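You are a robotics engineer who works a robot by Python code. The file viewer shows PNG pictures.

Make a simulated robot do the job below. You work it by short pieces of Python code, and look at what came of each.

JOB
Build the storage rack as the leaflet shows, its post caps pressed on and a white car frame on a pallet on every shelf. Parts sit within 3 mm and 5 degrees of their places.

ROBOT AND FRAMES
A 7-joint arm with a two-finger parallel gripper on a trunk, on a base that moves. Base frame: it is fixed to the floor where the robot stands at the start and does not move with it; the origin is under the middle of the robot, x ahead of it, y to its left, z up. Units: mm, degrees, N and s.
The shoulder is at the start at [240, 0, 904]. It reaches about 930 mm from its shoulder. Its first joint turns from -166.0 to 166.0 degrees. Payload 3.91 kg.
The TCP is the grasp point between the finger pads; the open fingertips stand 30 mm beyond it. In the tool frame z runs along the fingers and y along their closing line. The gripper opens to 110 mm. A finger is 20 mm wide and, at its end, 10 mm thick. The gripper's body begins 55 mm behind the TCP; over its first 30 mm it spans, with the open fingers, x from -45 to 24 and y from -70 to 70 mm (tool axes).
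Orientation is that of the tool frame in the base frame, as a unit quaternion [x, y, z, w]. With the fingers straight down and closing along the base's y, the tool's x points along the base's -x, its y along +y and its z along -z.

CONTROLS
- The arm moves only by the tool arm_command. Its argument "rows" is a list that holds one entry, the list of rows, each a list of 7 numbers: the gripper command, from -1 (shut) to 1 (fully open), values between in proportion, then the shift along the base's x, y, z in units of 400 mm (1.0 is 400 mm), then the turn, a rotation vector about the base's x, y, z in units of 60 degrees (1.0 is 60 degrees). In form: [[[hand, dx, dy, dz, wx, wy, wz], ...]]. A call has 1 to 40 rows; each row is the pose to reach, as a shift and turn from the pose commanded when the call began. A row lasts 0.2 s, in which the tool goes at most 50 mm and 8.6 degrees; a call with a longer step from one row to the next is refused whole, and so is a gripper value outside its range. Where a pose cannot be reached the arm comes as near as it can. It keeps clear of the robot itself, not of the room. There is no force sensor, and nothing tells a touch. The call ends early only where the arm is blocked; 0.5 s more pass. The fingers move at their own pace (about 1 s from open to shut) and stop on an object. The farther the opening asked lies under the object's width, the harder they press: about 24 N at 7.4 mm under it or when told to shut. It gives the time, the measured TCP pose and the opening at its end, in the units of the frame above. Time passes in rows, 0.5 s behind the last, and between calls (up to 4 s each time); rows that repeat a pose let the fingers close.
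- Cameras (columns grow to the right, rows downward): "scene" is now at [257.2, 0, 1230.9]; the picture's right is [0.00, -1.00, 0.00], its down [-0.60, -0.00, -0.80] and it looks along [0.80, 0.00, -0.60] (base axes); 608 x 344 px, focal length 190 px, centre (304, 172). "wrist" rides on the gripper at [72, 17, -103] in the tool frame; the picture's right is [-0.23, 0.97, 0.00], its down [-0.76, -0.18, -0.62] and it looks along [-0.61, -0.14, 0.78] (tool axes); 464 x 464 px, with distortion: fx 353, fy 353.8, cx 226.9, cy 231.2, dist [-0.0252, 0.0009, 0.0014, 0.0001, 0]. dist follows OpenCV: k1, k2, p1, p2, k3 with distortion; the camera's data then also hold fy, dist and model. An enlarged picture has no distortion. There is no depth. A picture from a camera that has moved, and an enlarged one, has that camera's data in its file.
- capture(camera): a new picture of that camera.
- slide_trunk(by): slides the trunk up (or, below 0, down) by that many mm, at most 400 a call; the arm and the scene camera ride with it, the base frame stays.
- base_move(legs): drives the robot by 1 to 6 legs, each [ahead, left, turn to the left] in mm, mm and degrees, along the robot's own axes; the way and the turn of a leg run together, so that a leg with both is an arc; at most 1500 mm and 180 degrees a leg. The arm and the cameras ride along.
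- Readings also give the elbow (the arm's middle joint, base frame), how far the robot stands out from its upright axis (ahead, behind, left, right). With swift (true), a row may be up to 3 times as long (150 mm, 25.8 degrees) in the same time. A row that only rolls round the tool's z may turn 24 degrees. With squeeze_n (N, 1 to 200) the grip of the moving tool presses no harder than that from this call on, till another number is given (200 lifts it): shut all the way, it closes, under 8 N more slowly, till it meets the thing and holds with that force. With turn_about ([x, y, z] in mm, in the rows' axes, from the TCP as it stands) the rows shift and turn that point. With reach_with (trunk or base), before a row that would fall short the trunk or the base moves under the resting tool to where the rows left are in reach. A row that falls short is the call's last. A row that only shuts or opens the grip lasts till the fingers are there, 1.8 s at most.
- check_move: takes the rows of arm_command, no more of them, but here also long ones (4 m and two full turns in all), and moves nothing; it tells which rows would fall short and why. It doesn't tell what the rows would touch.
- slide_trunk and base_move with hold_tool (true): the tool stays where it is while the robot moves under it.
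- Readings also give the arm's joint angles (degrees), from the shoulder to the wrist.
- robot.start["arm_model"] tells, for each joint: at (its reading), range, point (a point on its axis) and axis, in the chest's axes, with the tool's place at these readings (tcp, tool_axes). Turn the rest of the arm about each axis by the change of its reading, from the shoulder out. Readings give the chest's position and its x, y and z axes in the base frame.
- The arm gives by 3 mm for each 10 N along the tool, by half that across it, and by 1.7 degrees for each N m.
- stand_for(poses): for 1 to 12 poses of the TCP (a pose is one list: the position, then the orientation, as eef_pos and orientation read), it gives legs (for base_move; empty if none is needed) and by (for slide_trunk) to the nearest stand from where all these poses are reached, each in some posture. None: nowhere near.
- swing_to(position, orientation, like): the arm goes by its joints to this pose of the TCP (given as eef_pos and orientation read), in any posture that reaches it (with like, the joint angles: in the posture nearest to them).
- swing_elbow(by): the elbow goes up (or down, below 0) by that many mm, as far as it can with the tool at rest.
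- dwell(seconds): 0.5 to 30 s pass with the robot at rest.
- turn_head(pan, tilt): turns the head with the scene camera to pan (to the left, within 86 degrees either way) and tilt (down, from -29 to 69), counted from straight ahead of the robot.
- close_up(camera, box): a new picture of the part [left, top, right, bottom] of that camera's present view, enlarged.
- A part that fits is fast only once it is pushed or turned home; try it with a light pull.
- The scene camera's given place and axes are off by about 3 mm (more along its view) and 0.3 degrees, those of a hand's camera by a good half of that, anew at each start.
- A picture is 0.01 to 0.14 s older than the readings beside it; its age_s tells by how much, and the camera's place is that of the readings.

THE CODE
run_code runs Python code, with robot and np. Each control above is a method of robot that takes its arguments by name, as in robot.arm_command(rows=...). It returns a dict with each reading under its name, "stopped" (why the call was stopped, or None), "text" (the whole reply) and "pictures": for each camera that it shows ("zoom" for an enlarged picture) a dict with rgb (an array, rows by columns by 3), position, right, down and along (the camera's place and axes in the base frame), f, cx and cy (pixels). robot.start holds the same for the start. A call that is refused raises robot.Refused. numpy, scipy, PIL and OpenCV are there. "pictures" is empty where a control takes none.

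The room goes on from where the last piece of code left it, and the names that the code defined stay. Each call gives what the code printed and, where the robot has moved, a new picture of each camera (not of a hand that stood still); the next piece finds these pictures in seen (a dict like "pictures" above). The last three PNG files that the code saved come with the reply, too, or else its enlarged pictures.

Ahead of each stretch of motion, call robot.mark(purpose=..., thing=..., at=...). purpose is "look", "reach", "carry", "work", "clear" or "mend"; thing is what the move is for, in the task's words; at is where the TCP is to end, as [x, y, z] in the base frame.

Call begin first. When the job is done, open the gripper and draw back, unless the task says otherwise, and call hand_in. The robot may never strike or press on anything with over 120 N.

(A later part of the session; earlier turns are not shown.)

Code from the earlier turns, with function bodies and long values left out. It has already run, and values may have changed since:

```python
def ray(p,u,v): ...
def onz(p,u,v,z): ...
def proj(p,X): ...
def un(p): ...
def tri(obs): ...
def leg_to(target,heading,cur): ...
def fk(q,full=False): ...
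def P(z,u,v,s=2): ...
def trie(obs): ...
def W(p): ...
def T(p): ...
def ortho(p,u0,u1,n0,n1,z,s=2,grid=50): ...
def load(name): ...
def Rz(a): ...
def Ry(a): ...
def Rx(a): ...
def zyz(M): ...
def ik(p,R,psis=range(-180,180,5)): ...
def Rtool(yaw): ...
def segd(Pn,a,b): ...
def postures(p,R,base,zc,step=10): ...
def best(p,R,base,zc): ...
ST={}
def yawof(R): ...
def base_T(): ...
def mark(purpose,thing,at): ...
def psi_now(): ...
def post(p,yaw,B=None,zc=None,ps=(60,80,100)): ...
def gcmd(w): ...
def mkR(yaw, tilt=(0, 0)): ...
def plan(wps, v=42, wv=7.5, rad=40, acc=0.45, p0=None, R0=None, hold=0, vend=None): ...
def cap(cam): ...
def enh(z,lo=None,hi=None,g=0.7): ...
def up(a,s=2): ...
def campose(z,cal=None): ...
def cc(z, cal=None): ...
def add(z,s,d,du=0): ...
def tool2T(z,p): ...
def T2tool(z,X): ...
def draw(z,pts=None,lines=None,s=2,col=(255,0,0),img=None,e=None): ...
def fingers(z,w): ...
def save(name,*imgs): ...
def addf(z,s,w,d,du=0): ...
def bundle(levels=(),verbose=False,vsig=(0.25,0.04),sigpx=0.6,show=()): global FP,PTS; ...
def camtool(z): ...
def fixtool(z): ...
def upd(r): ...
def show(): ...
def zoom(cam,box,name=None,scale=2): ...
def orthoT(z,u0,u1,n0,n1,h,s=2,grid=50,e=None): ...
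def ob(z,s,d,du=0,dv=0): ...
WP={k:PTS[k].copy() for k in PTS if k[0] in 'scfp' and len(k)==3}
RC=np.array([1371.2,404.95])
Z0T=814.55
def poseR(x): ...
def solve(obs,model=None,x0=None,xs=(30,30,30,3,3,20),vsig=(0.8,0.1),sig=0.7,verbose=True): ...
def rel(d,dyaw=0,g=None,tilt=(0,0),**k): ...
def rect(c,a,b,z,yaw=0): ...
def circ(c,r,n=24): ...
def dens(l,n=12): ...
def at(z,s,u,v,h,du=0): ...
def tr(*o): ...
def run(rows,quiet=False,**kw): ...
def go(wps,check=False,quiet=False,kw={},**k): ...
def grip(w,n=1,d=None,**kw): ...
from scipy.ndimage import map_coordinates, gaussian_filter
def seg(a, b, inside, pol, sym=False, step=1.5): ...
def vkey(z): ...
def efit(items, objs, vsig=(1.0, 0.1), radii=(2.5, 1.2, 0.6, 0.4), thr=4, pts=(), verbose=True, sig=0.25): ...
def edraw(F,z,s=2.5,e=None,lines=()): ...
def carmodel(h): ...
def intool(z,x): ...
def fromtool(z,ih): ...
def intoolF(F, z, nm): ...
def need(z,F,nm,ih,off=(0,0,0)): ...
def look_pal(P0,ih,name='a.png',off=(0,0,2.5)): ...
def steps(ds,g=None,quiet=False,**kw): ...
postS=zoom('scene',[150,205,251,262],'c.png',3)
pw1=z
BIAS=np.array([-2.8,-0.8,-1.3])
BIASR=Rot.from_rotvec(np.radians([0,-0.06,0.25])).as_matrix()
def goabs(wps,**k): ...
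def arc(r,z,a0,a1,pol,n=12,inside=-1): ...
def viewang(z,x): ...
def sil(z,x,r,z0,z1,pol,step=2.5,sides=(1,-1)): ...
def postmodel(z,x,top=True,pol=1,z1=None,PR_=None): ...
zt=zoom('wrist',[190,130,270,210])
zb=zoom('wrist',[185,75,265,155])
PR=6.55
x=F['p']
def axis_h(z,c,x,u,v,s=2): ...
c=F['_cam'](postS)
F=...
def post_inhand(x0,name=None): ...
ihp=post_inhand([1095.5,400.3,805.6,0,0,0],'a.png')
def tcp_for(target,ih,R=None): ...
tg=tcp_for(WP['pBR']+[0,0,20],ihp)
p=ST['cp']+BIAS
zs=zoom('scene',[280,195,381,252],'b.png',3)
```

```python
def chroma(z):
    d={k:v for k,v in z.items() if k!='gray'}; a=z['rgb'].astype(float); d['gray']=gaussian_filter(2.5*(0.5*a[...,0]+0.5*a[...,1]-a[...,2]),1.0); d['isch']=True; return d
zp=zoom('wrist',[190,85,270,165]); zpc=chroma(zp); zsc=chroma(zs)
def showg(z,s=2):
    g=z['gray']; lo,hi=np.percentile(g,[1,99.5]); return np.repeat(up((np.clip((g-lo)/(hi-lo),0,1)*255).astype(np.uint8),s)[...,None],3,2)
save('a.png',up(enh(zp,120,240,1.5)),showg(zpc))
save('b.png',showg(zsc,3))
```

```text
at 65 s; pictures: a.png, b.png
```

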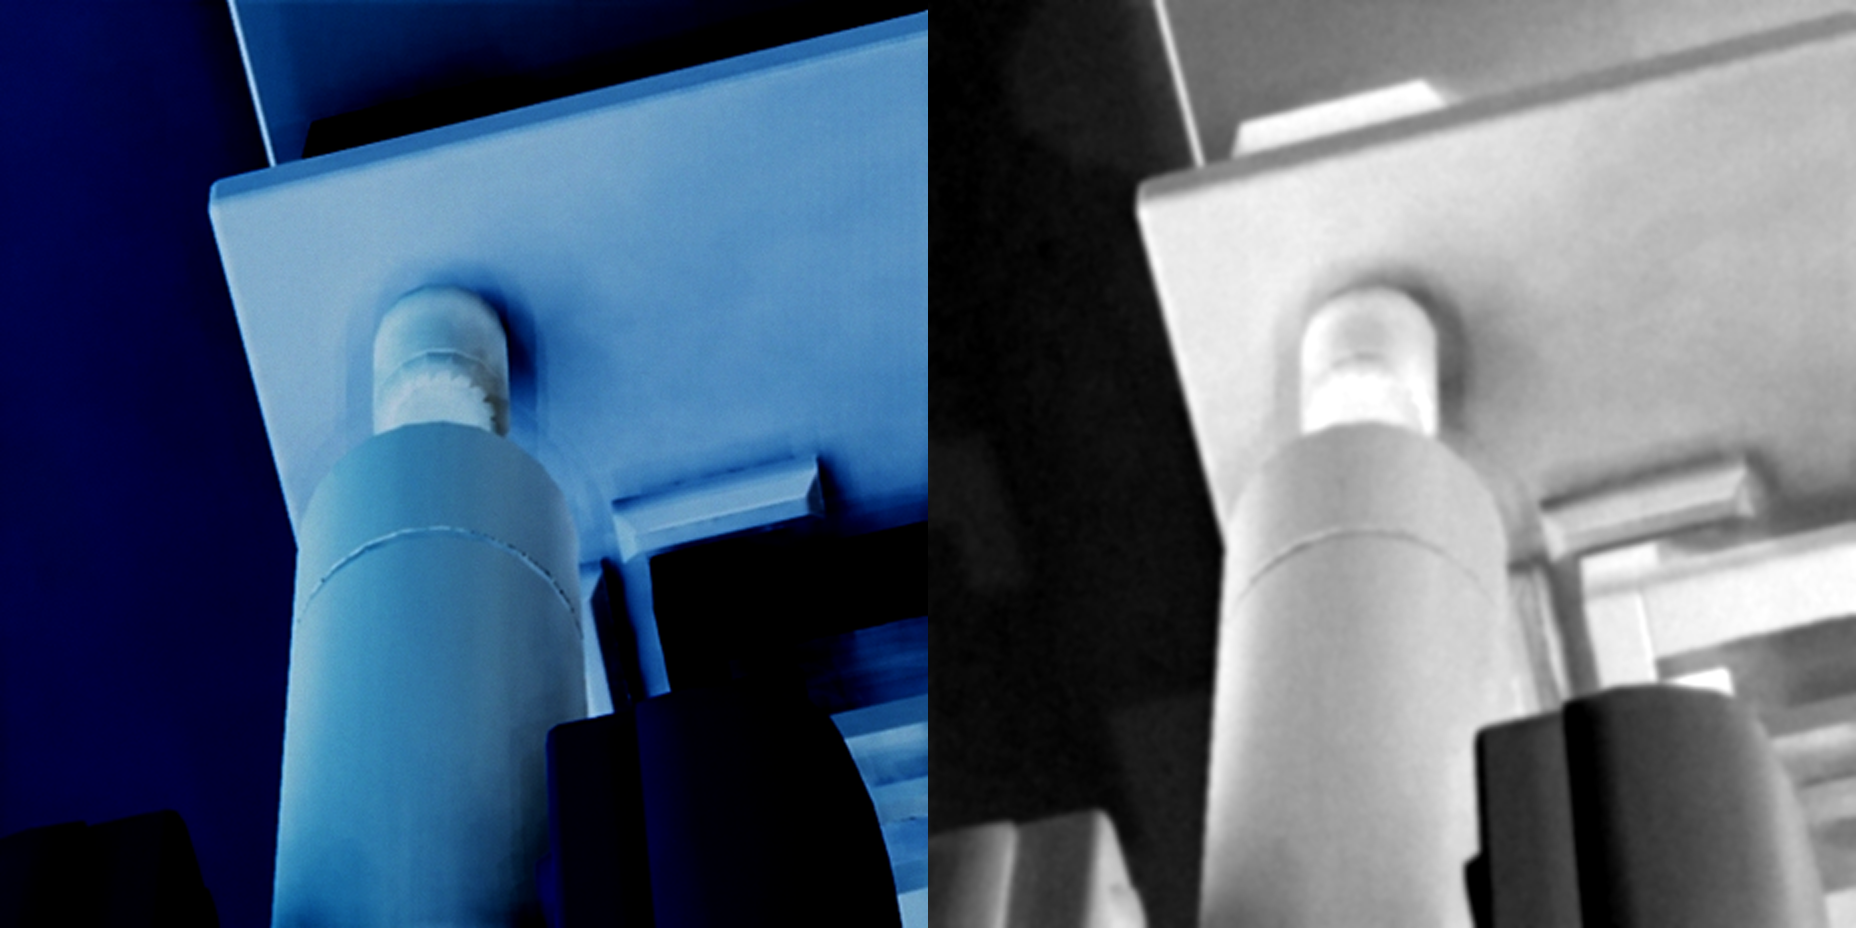

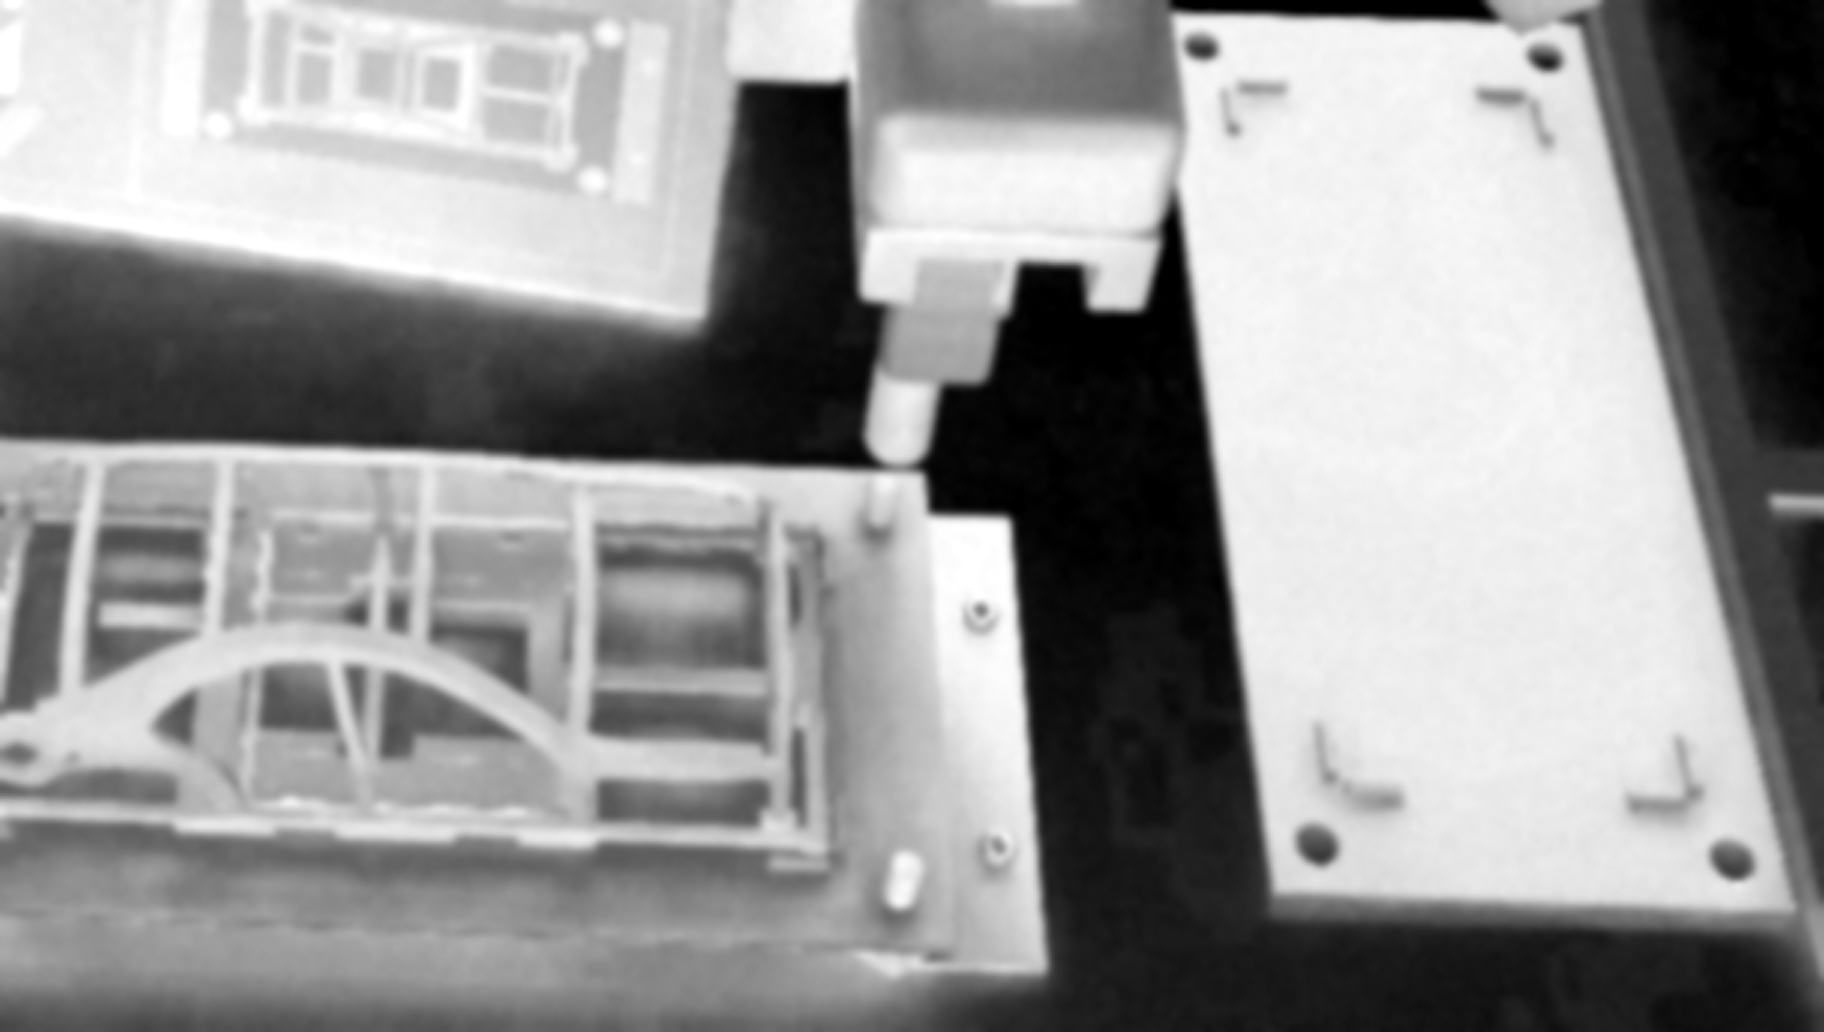

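```python
print({k:v.round(2).tolist() for k,v in WP.items() if k[0] in 'scf'})
def shelf_edges(z,x,th=4.0,a=107.0,b=49.85,step=4,which='BFLR'):
    # outline of a shelf (origin: middle of its top) as seen from picture z
    o=poseR(x).T@(cc(z)['position']-np.array(x[:3])); m=[]
    if 'B' in which: h=-th if o[1]>b else 0; m+=seg((-a+1,b,h),(a-1,b,h),(0,-1,0),1,False,step)
    if 'F' in which: h=-th if o[1]<-b else 0; m+=seg((-a+1,-b,h),(a-1,-b,h),(0,1,0),1,False,step)
    if 'R' in which: h=-th if o[0]>a else 0; m+=seg((a,-b+1,h),(a,b-1,h),(-1,0,0),1,False,step/2)
    if 'L' in which: h=-th if o[0]<-a else 0; m+=seg((-a,-b+1,h),(-a,b-1,h),(1,0,0),1,False,step/2)
    return m
def pinmodel(z,x,h=8.3,r=3.35): 
    a,_=viewang(z,x); return sil(z,x,r,0.3,h,1,0.6)+arc(r,0,a-80,a+80,1,16)
SH0=np.r_[RC,Z0T,0,0,0]
zw2=zoom('wrist',[180,10,400,230])
pin0=np.r_[WP['bBR'],0,0,0]; po0=fromtool(zp,ihp); po0[5]=0
items=[(zpc,'pin',pinmodel(zp,pin0)),(zsc,'pin',pinmodel(zs,pin0)),(zw2,'sh',shelf_edges(zw2,SH0,which='BFR')),(zs,'sh',shelf_edges(zs,SH0,which='BF')),
       (zs,'post',postmodel(zs,po0,False,z1=20)),(zpc,'post',postmodel(zp,po0,False,pol=0,z1=42))]
F=efit(items,{'pin':(pin0,[1,1,0.2,0.01,0.01,0.01]),'post':(po0,[1.5,1.5,1,0.4,0.4,0.001]),'sh':(SH0,[0.1,0.1,0.1,0.03,0.03,0.05])},radii=(1.5,0.8,0.4),thr=2)
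print('pin-post',F['pin']-F['post'],'in hand',intoolF(F,zp,'post')[0],ihp[0])
save('a.png',edraw(F,zpc,2,e=(120,240,1.5)),edraw(F,zw2,2)); save('b.png',edraw(F,zs,3))
```

```text
{'cBL': [1263.91, 454.41, 814.56], 'cBR': [1477.9, 454.66, 814.57], 'cFL': [1265.09, 354.83, 814.56], 'cFR': [1478.07, 355.09, 814.55], 'fLB': [1245.15, 451.66, 801.92], 'fLF': [1245.73, 356.1, 801.93], 'fRB': [1497.05, 452.21, 801.93], 'fRF': [1496.93, 356.76, 801.94], 'sLB': [1253.06, 429.24, 803.67], 'sLF': [1253.14, 379.45, 803.67], 'sRB': [1489.06, 429.54, 803.66], 'sRF': [1489.06, 379.79, 803.67]}
pin [1467.85  444.98  814.54    0.     -0.     -0.  ] sd [0.17 0.16 0.19 0.01 0.01 0.01]
post [1470.04  444.43  845.32   -0.16    0.25   -0.  ] sd [0.18 0.19 0.3  0.27 0.32 0.  ]
sh [1371.19  404.95  814.57    0.01   -0.      0.04] sd [0.1  0.1  0.1  0.03 0.03 0.04]
 views [('scene', [0.24, 0.02, 1.24, -0.06, 0.07, 0.01]), ('wrist', [0.35, -1.16, 0.33, 0.01, -0.06, 0.08])]
 edges [('wrist', 'pin', '35/42/42', 0.13), ('scene', 'pin', '18/22/42', 0.06), ('wrist', 'sh', '83/84/154', 0.02), ('scene', 'sh', '74/91/106', 0.09), ('scene', 'post', '34/34/34', 0.08), ('wrist', 'post', '21/37/52', 0.16)] pts []
pin-post [ -2.2    0.54 -30.77   0.16  -0.25  -0.  ] in hand [-0.79  0.49 73.55] [-1.57  0.09 75.09]
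at 65 s; pictures: a.png, b.png
```

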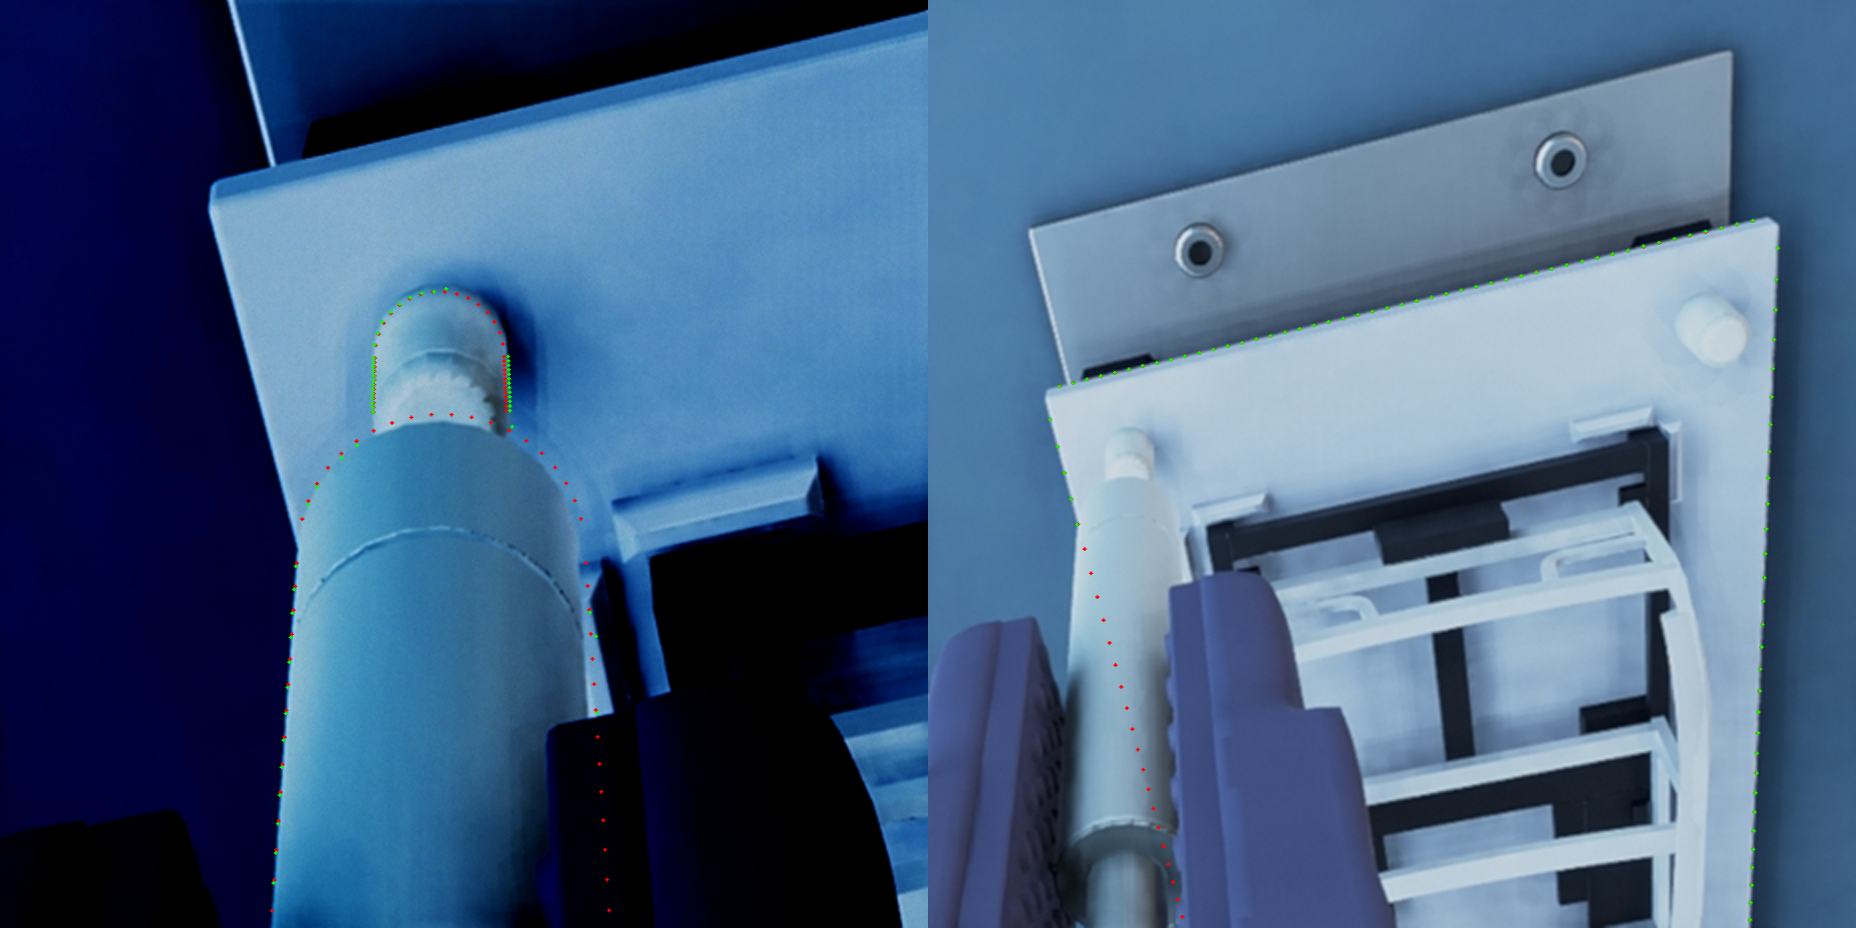

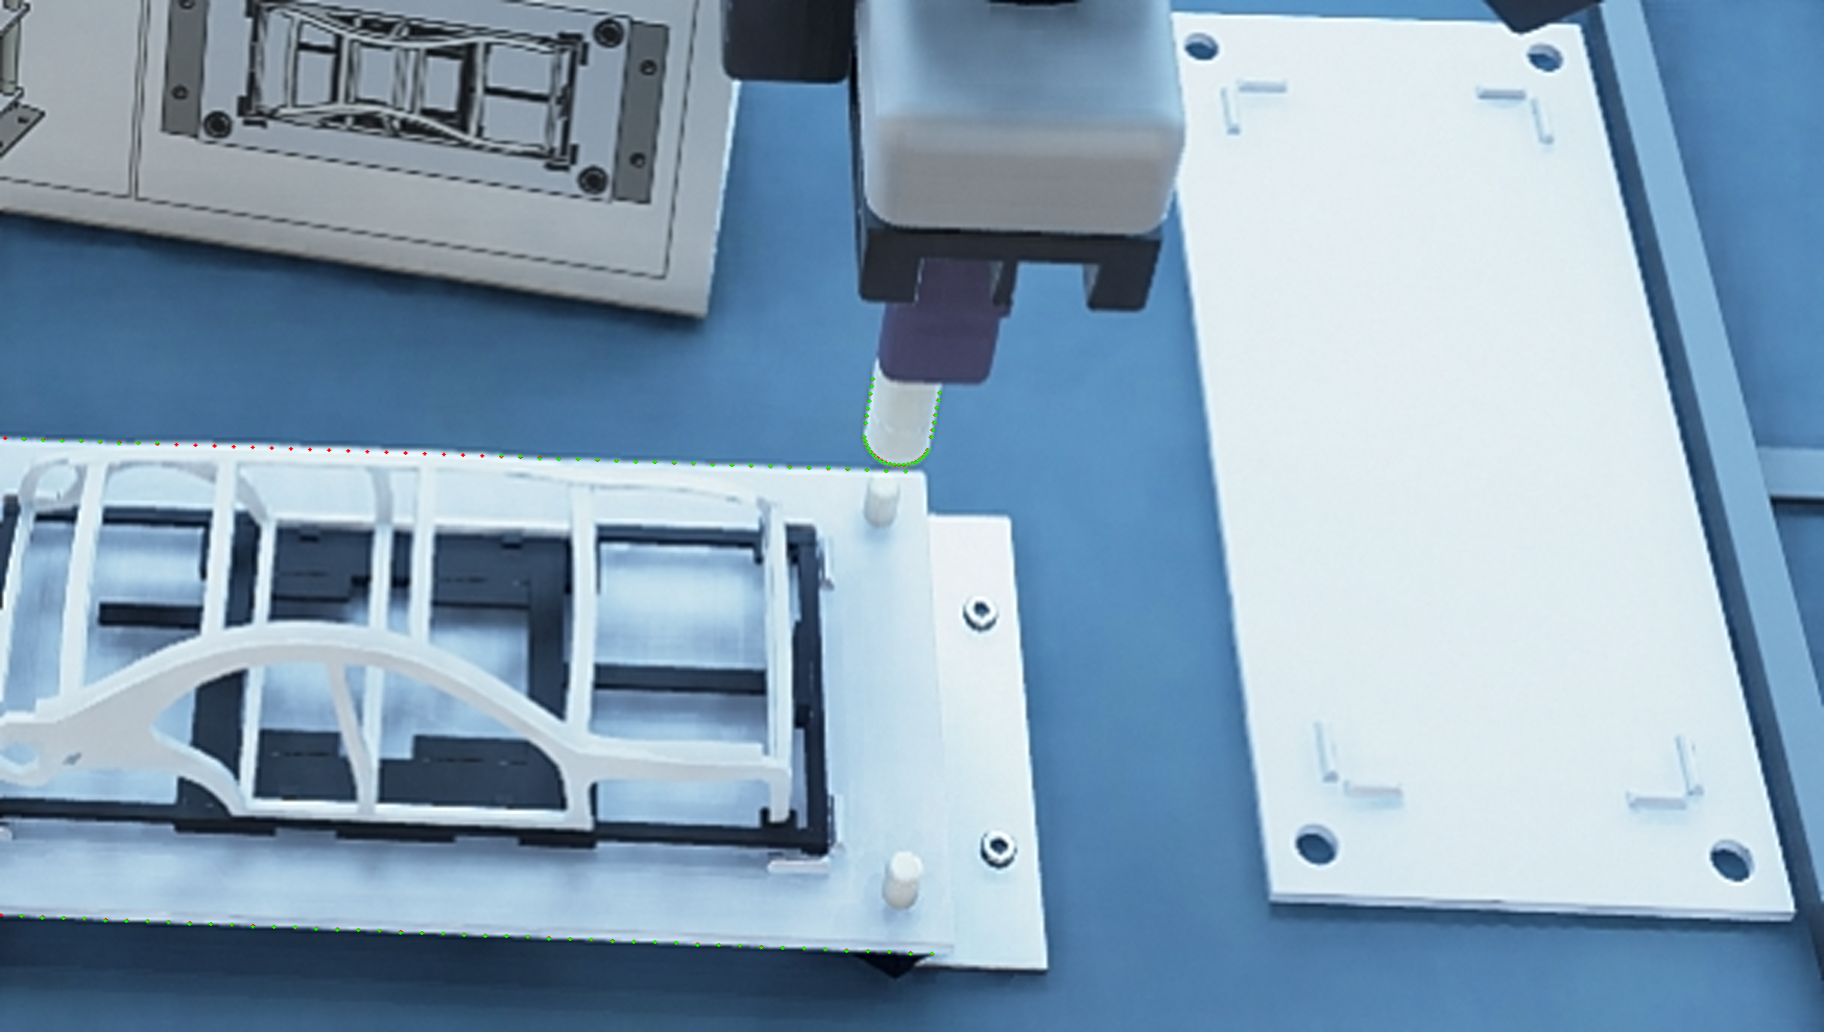

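```python
def pinmodel(z,x,h=8.0,r=3.5): 
    a,_=viewang(z,x); return sil(z,x,r,0.3,h,1,0.6)+arc(r,0,a-80,a+80,1,16)
def postlines(z,x):
    a,dh=viewang(z,x); R=poseR(x); t=np.radians(np.linspace(a-90,a+90,25))
    P_=np.c_[PR*np.cos(t),PR*np.sin(t),0*t]; P_=np.vstack([P_[0]+[0,0,45],P_,P_[-1]+[0,0,45]]); return [P_@R.T+x[:3]]
F=efit([(zpc,'pin',pinmodel(zp,pin0)),(zw2,'sh',shelf_edges(zw2,SH0,which='BFR'))],{'pin':(pin0,[1,1,0.1,0.01,0.01,0.01]),'sh':(SH0,[0.01,0.01,0.01,0.01,0.01,0.01])},radii=(1.5,0.8,0.4),thr=2)
d=need(zp,F,'pin',(ihp[0],intoolF(F,zp,'pin')[1]))
save('a.png',draw(zp,lines=postlines(zp,fromtool(zp,ihp)),e=(120,240,1.5)),edraw(F,zpc,2,e=(120,240,1.5)))
FL_R=seg((1497.0,357.5,801.93),(1497.05,451.5,801.93),(-1,0,0),1,False,3)+seg((1479,452.2,801.93),(1496,452.2,801.93),(0,-1,0),1,False,2)
pts=[(zs,'W',WP['sRB'],(980+.5)/3-.5,(611+.5)/3-.5),(zs,'W',WP['sRF'],(998+.5)/3-.5,(848+.5)/3-.5)]
F=efit([(zs,'W',FL_R),(zs,'sh',shelf_edges(zs,SH0,which='BF')),(zs,'post',postmodel(zs,po0,False,z1=20)),(zsc,'pin',pinmodel(zs,pin0))],{'pin':(pin0,[1,1,0.1,0.01,0.01,0.01]),'post':(np.r_[po0[:2],Z0T-d[2],po0[3:]],[2,2,0.1,0.2,0.2,0.001]),'sh':(SH0,[0.01]*6)},radii=(1.5,0.8,0.4),pts=pts)
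```

```text
pin [1467.89  444.84  814.55   -0.      0.      0.  ] sd [0.12 0.11 0.1  0.01 0.01 0.01]
sh [1371.2   404.95  814.55    0.     -0.      0.  ] sd [0.01 0.01 0.01 0.01 0.01 0.01]
 views [('wrist', [0.34, -1.05, 0.33, 0.05, -0.06, 0.11])]
 edges [('wrist', 'pin', '40/40/40', 0.03), ('wrist', 'sh', '82/83/154', 0.02)] pts []
need [ -1.42   0.05 -29.24   0.     0.     0.  ]
pin [1468.35  445.49  814.55   -0.      0.      0.  ] sd [0.4  0.19 0.1  0.01 0.01 0.01]
post [1469.29  445.09  843.8    -0.07    0.09   -0.  ] sd [0.1  0.14 0.1  0.2  0.19 0.  ]
sh [1371.2   404.95  814.55    0.      0.     -0.  ] sd [0.01 0.01 0.01 0.01 0.01 0.01]
 views [('scene', [-0.05, 0.22, 1.45, -0.05, 0.04, 0.07])]
 edges [('scene', 'W', '39/39/39', 0.08), ('scene', 'sh', '73/91/106', 0.09), ('scene', 'post', '34/34/34', 0.07), ('scene', 'pin', '6/10/40', 0.14)] pts [0.0, 0.7]
at 65 s; pictures: a.png
```

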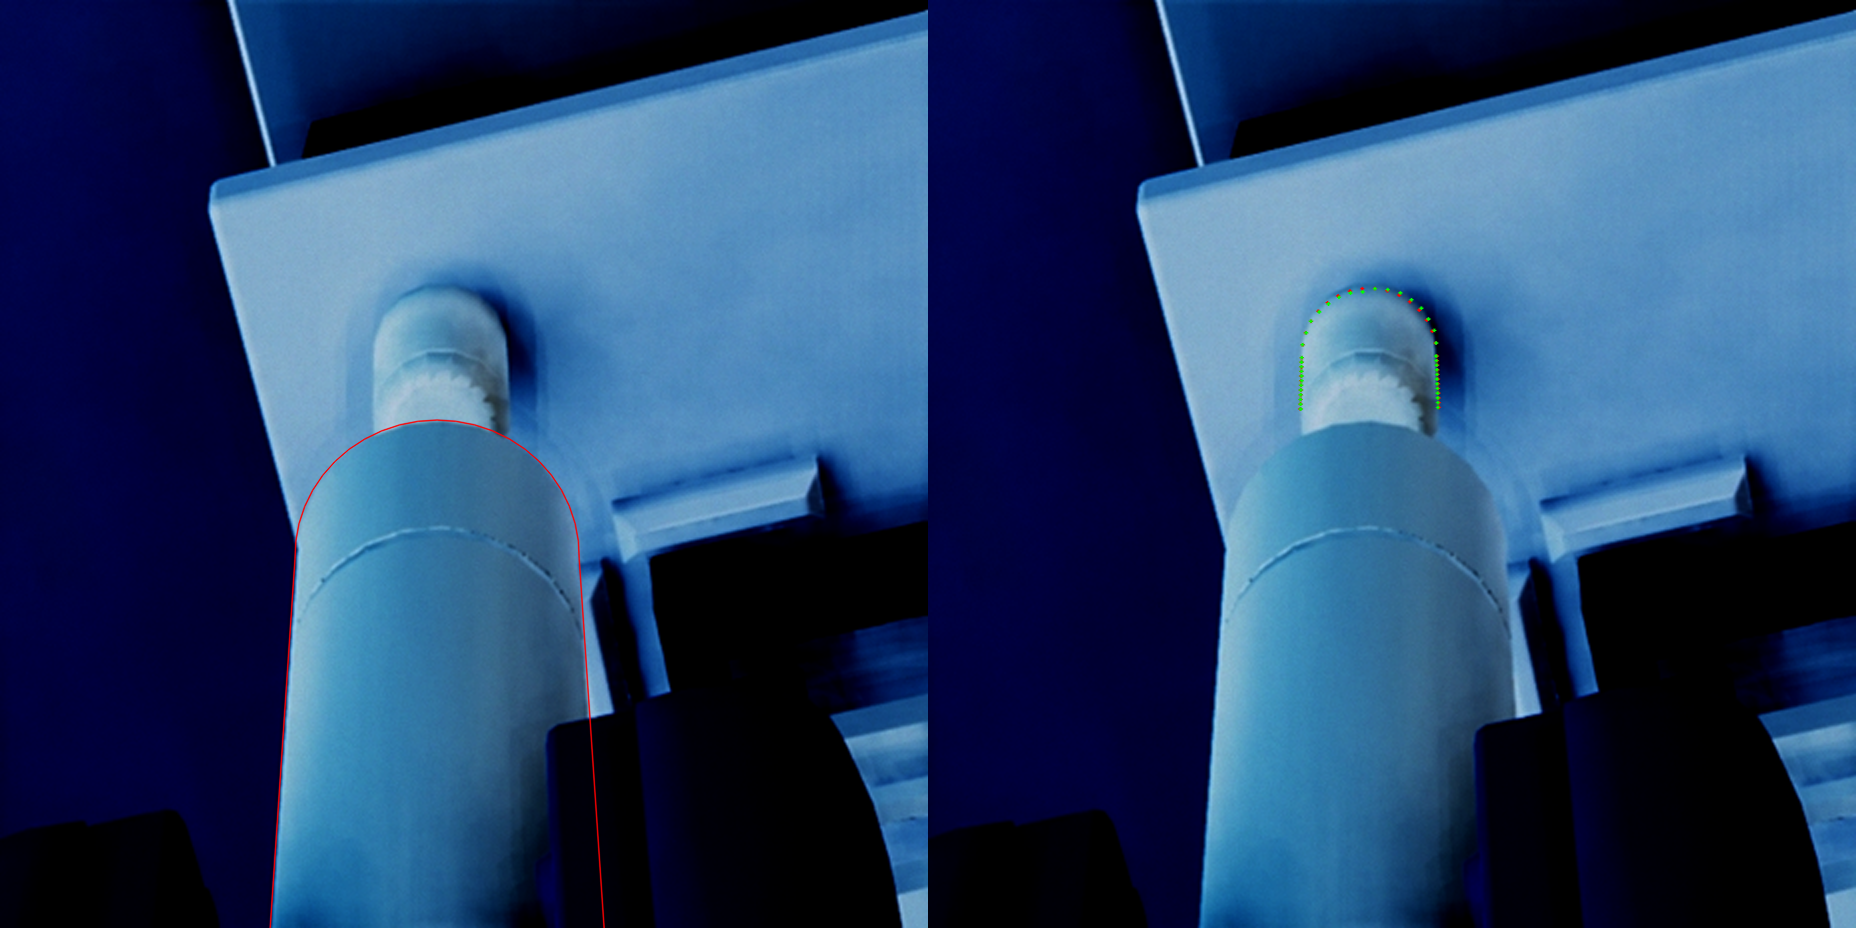

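```python
PIN={'BR':np.array([1467.95,444.87,Z0T])}
def look_pin(k,SH,ih,which,name='a.png',usepin=False,box=(140,0,420,280)):
    zw=zoom('wrist',box); pin0=np.r_[PIN[k],0,0,0]
    c=proj(cc(cap('wrist')),PIN[k]+[0,0,5])[0]; zp=zoom('wrist',[c[0]-40,c[1]-30,c[0]+40,c[1]+50]); zpc=chroma(zp)
    items=[(zw,'sh',shelf_edges(zw,SH,which=which))]
    if usepin: items.append((zpc,'pin',pinmodel(zp,pin0)))
    F=efit(items,{'pin':(pin0,[1,1,0.1,0.01,0.01,0.01]),'sh':(SH,[0.01]*6)},radii=(3,1.5,0.8,0.4),thr=2,verbose=False)
    print('inliers',[f'{(abs(e)<0.25).sum()}/{len(e)}' for e in F['_er']],'pin',F['pin'][:3])
    t=intoolF(F,zw,'pin'); d=zw['tR']@(t[0]-ih[0]); print('need',d)
    if name:
        a=draw(zp,lines=postlines(zp,fromtool(zp,ih)),e=(100,240,1.4)); xp=fromtool(zp,t)
        draw(zp,lines=[circ(xp[:3],3.5),circ(xp[:3]+[0,0,8.3],3.5)],img=a,col=(255,255,0)); save(name,a,edraw(F,zw,2))
    return d,F
steps([(-1.35,0,-3),(-1.35,0,-8),(-1.35,0,-13),(-1.35,0,-16.4)])
d,F=look_pin('BR',SH0,ihp,'BFR')
```

```text
t 66.1 p [1469.64  444.3   905.46] eef [1470.68  443.63  904.  ] yaw -179.97 zaxis deg [-0.11 -0.12] w 11.9 | q [-48.  97.  98. 127.  88.  80.  15.] elb [1138.  320. 1175.] chest z 1134.6 stopped None
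   meas-cmd [-1.58 -1.54  0.59] eef-cmd [-0.54 -2.21 -0.87] rot [-0.12  0.05  0.28]
inliers ['90/93'] pin [1467.95  444.87  814.55]
need [ -0.1    0.53 -14.35]
at 66 s; pictures: scene, wrist, a.png
```

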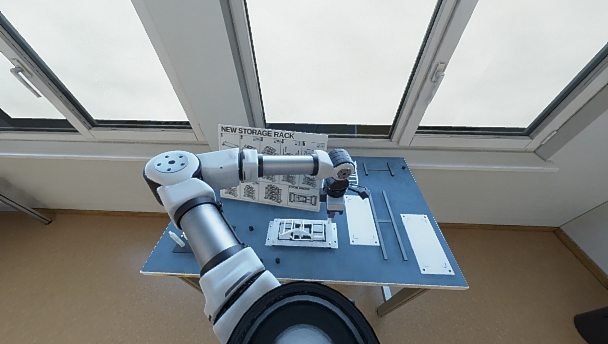

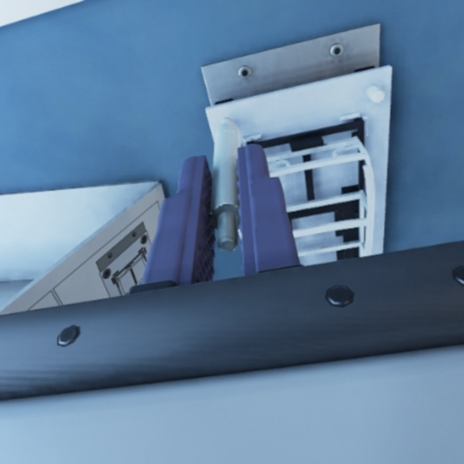

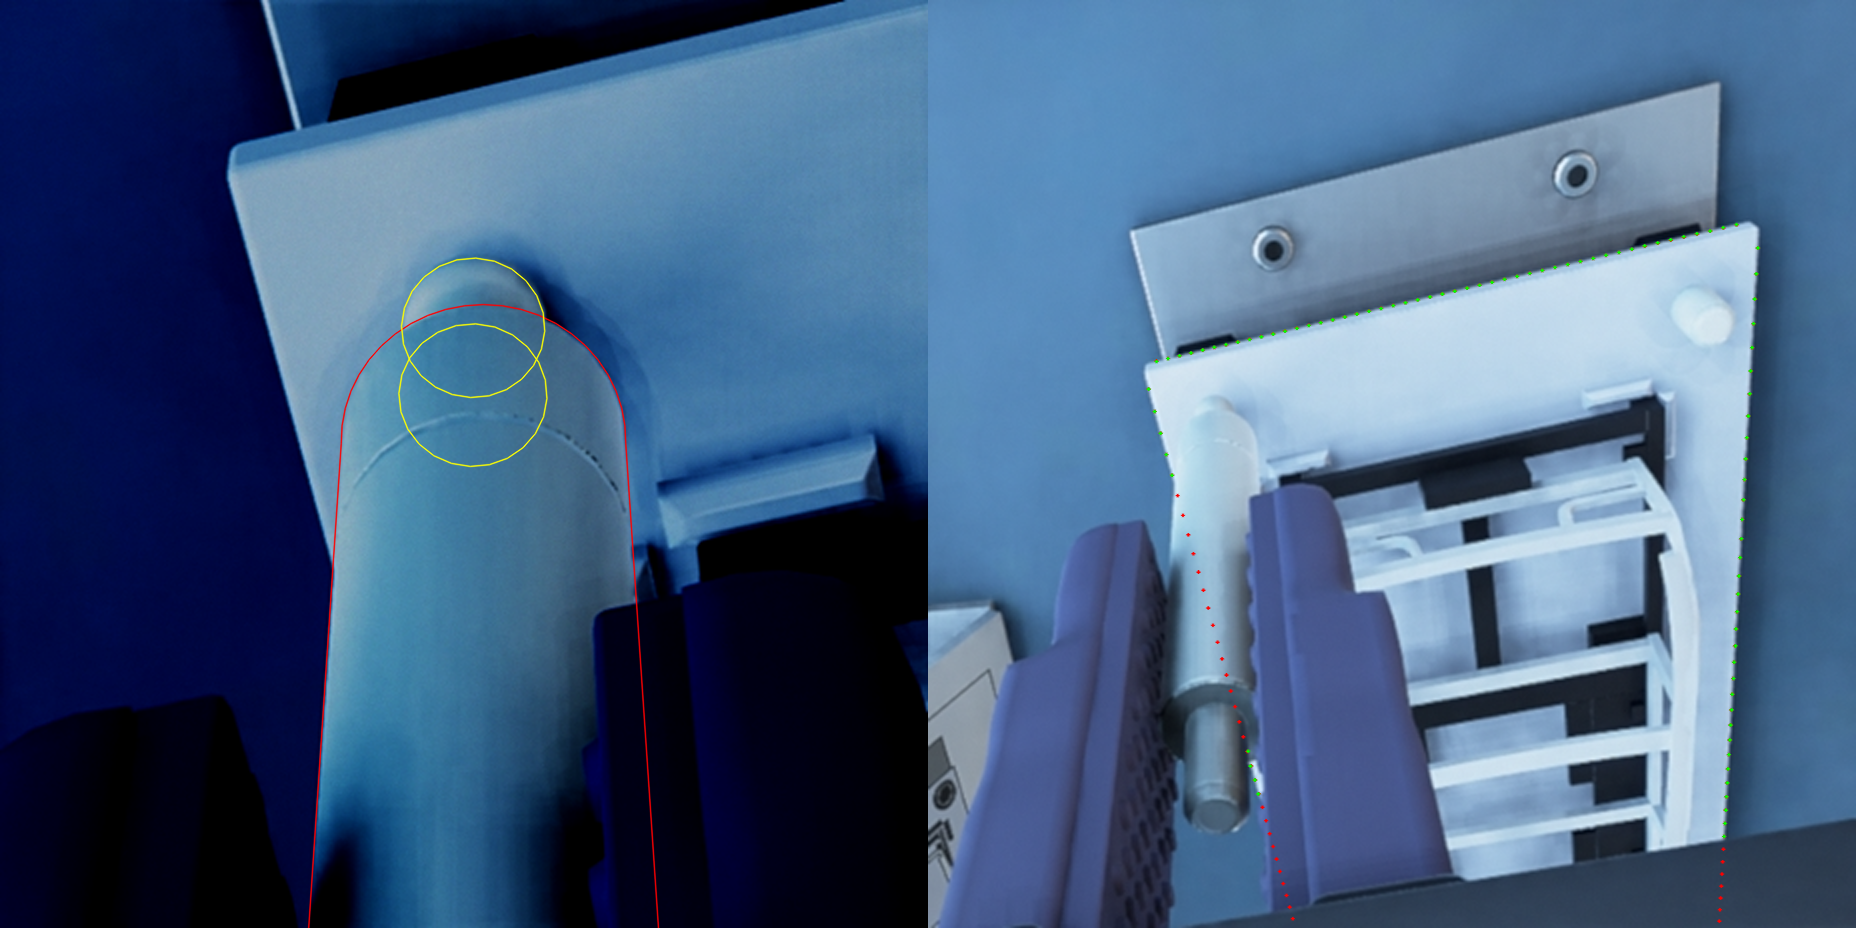

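```python
steps([(0,0.4,-3),(0,0.4,-7),(0,0.4,-11),(0,0.4,-15)])
d,F=look_pin('BR',SH0,ihp,'BFR')
```

```text
t 67.1 p [1469.16  445.36  890.81] eef [1469.89  443.96  891.2 ] yaw -179.97 zaxis deg [-0.22 -0.09] w 11.9 | q [-48.  96. 100. 126.  90.  79.  15.] elb [1139.  320. 1167.] chest z 1134.8 stopped None
   meas-cmd [-2.07 -0.89  0.95] eef-cmd [-1.33 -2.28  1.33] rot [-0.09  0.16  0.28]
inliers ['87/90'] pin [1467.95  444.87  814.55]
need [-0.06  0.19 -0.3 ]
at 67 s; pictures: scene, wrist, a.png
```

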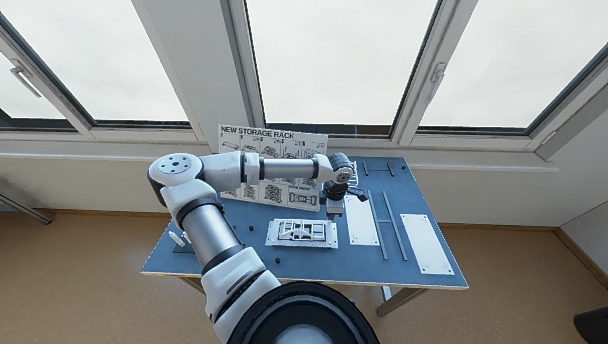

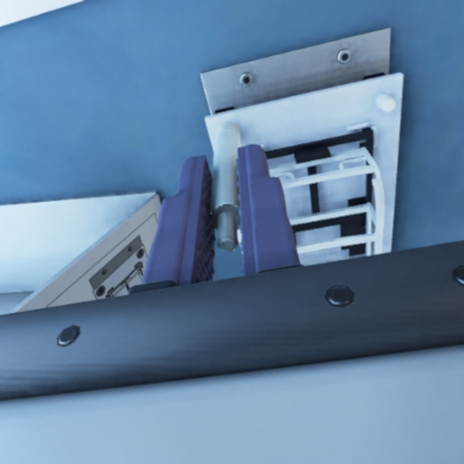

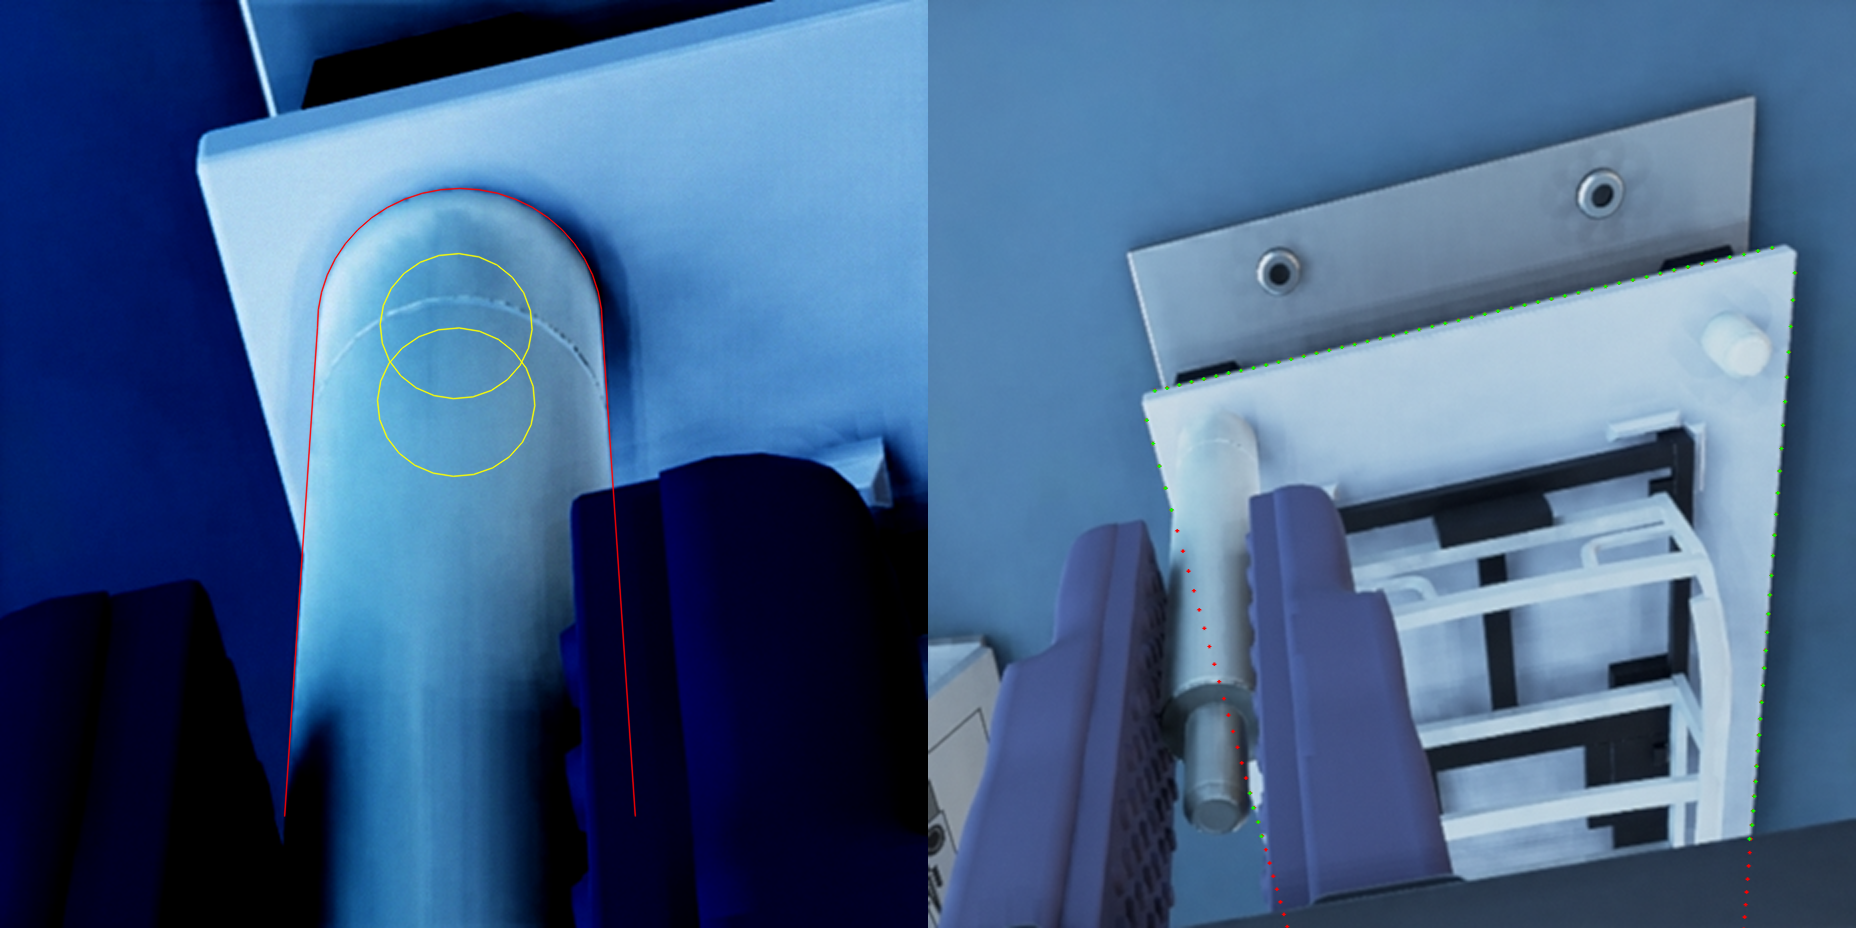

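```python
mark('work','first post',ST['p'])
steps([(0,0,-3),(0,0,-6),(0,0,-6)])
d,F=look_pin('BR',SH0,ihp,'BFR',None)
steps([(0,0,5),(0,0,9.5),(0,0,9.5)])
d,F=look_pin('BR',SH0,ihp,'BFR')
```

```text
t 67.8 p [1469.76  445.19  891.22] eef [1469.99  443.79  891.2 ] yaw 179.95 zaxis deg [-0.18  0.1 ] w 11.9 | q [-48.  96. 100. 126.  91.  78.  15.] elb [1139.  320. 1169.] chest z 1133.3 stopped None
   meas-cmd [-1.46 -1.06  7.35] eef-cmd [-1.23 -2.45  7.33] rot [0.1  0.12 0.2 ]
inliers ['86/90'] pin [1467.95  444.87  814.55]
need [-0.08  0.19 -0.34]
t 68.6 p [1469.08  445.27  893.9 ] eef [1469.71  444.44  894.5 ] yaw 179.93 zaxis deg [-0.12 -0.05] w 11.9 | q [-48.  97.  99. 127.  90.  79.  15.] elb [1139.  322. 1169.] chest z 1133.5 stopped None
   meas-cmd [-2.14 -0.98  0.53] eef-cmd [-1.52 -1.81  1.13] rot [-0.05  0.06  0.18]
inliers ['86/90'] pin [1467.95  444.87  814.55]
need [-0.27  0.29 -3.4 ]
at 69 s; pictures: scene, wrist, a.png
```

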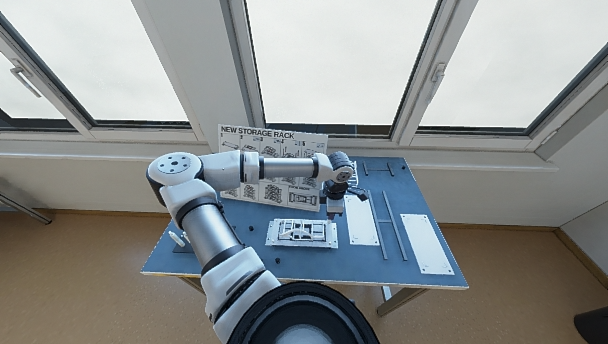

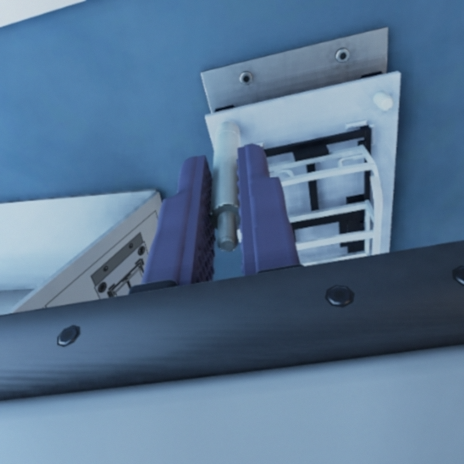

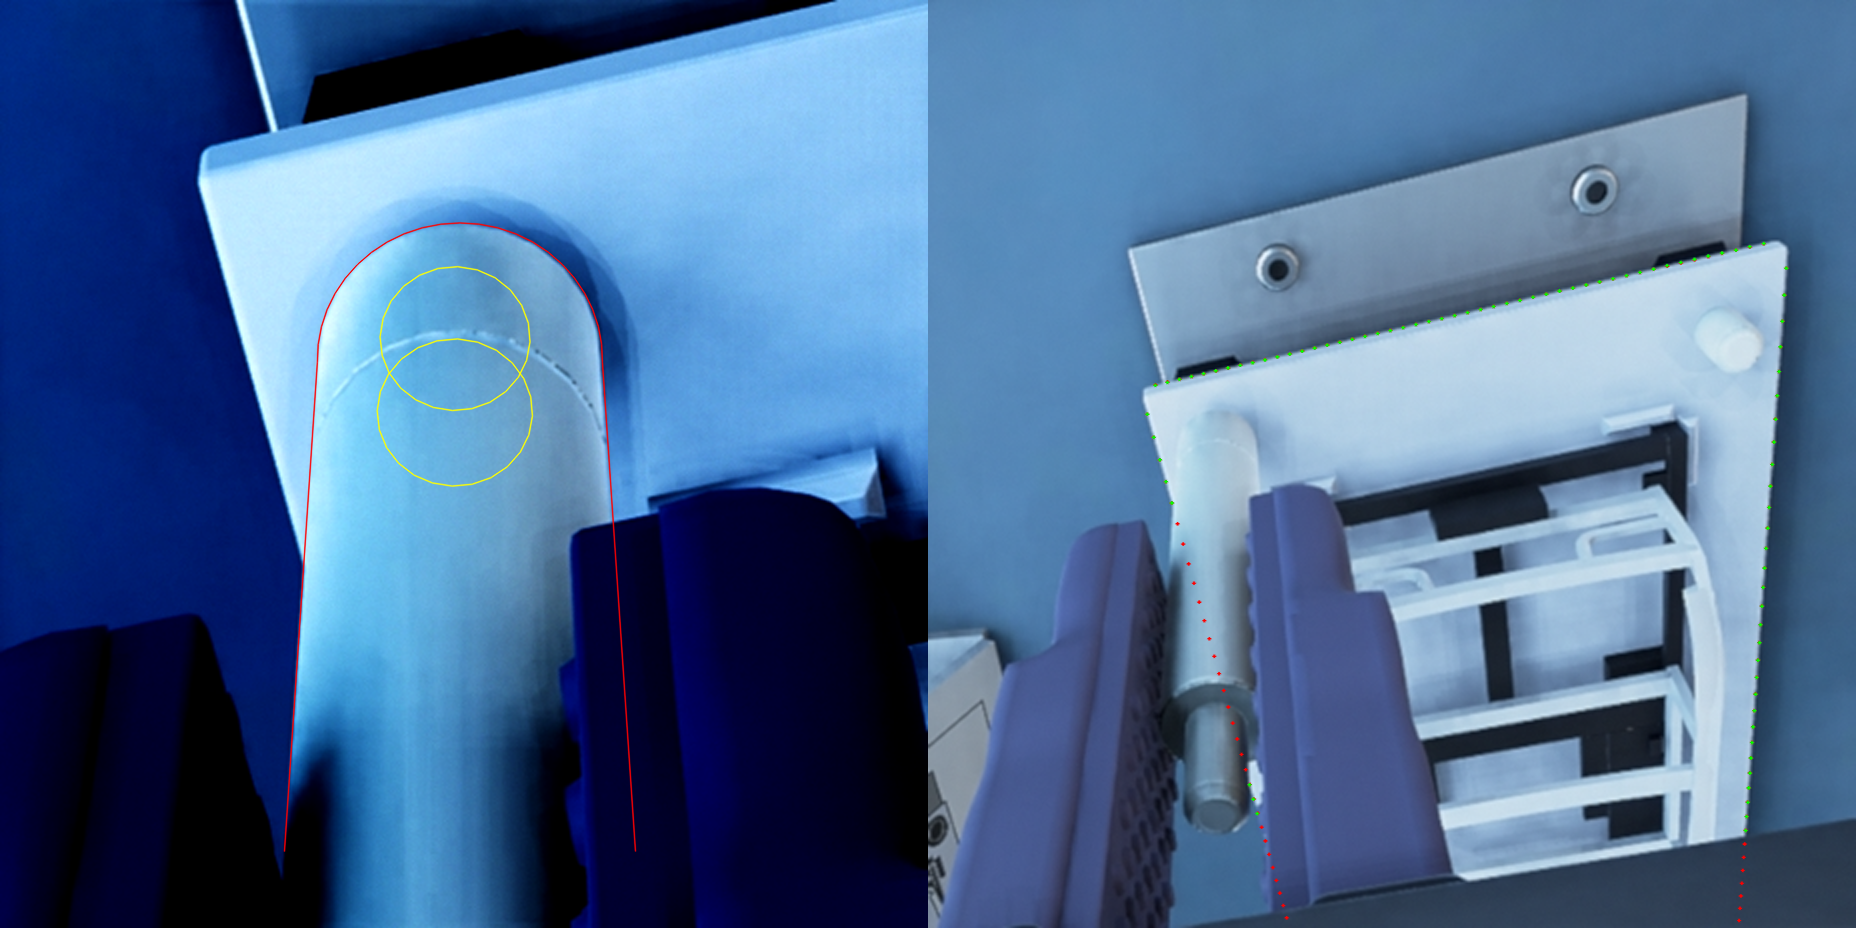

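```python
steps([(0,0,5),(0,0,9.5),(0,0,9.5),(0,0,4),(0,0,-2),(0,0,-8),(0,0,-14),(0,0,-16),(0,0,-16)])
d,F=look_pin('BR',SH0,ihp,'BFR','b.png')
steps([(0,0,8),(0,0,14.5),(0,0,14.5)])
d,F=look_pin('BR',SH0,ihp,'BFR')
```

```text
t 70.5 p [1470.09  444.69  889.26] eef [1471.5   445.33  889.8 ] yaw 180.00 zaxis deg [-0.25 -0.04] w 12.5 | q [-48.  96. 100. 126.  91.  78.  15.] elb [1140.  321. 1166.] chest z 1135.0 stopped None
   meas-cmd [-1.13 -1.56 11.9 ] eef-cmd [ 0.28 -0.91 12.43] rot [-0.04  0.19  0.25]
inliers ['86/90'] pin [1467.95  444.87  814.55]
need [-1.36 -0.28  1.33]
t 71.5 p [1470.09  445.77  890.34] eef [1471.34  445.23  891.8 ] yaw 179.89 zaxis deg [-0.35 -0.23] w 11.9 | q [-48.  97. 100. 126.  90.  78.  15.] elb [1140.  324. 1169.] chest z 1133.4 stopped None
   meas-cmd [-1.13 -0.48 -1.53] eef-cmd [ 0.11 -1.02 -0.07] rot [-0.23  0.29  0.14]
inliers ['86/90'] pin [1467.95  444.87  814.55]
need [-1.4   0.05 -0.59]
at 72 s; pictures: scene, wrist, b.png, a.png
```

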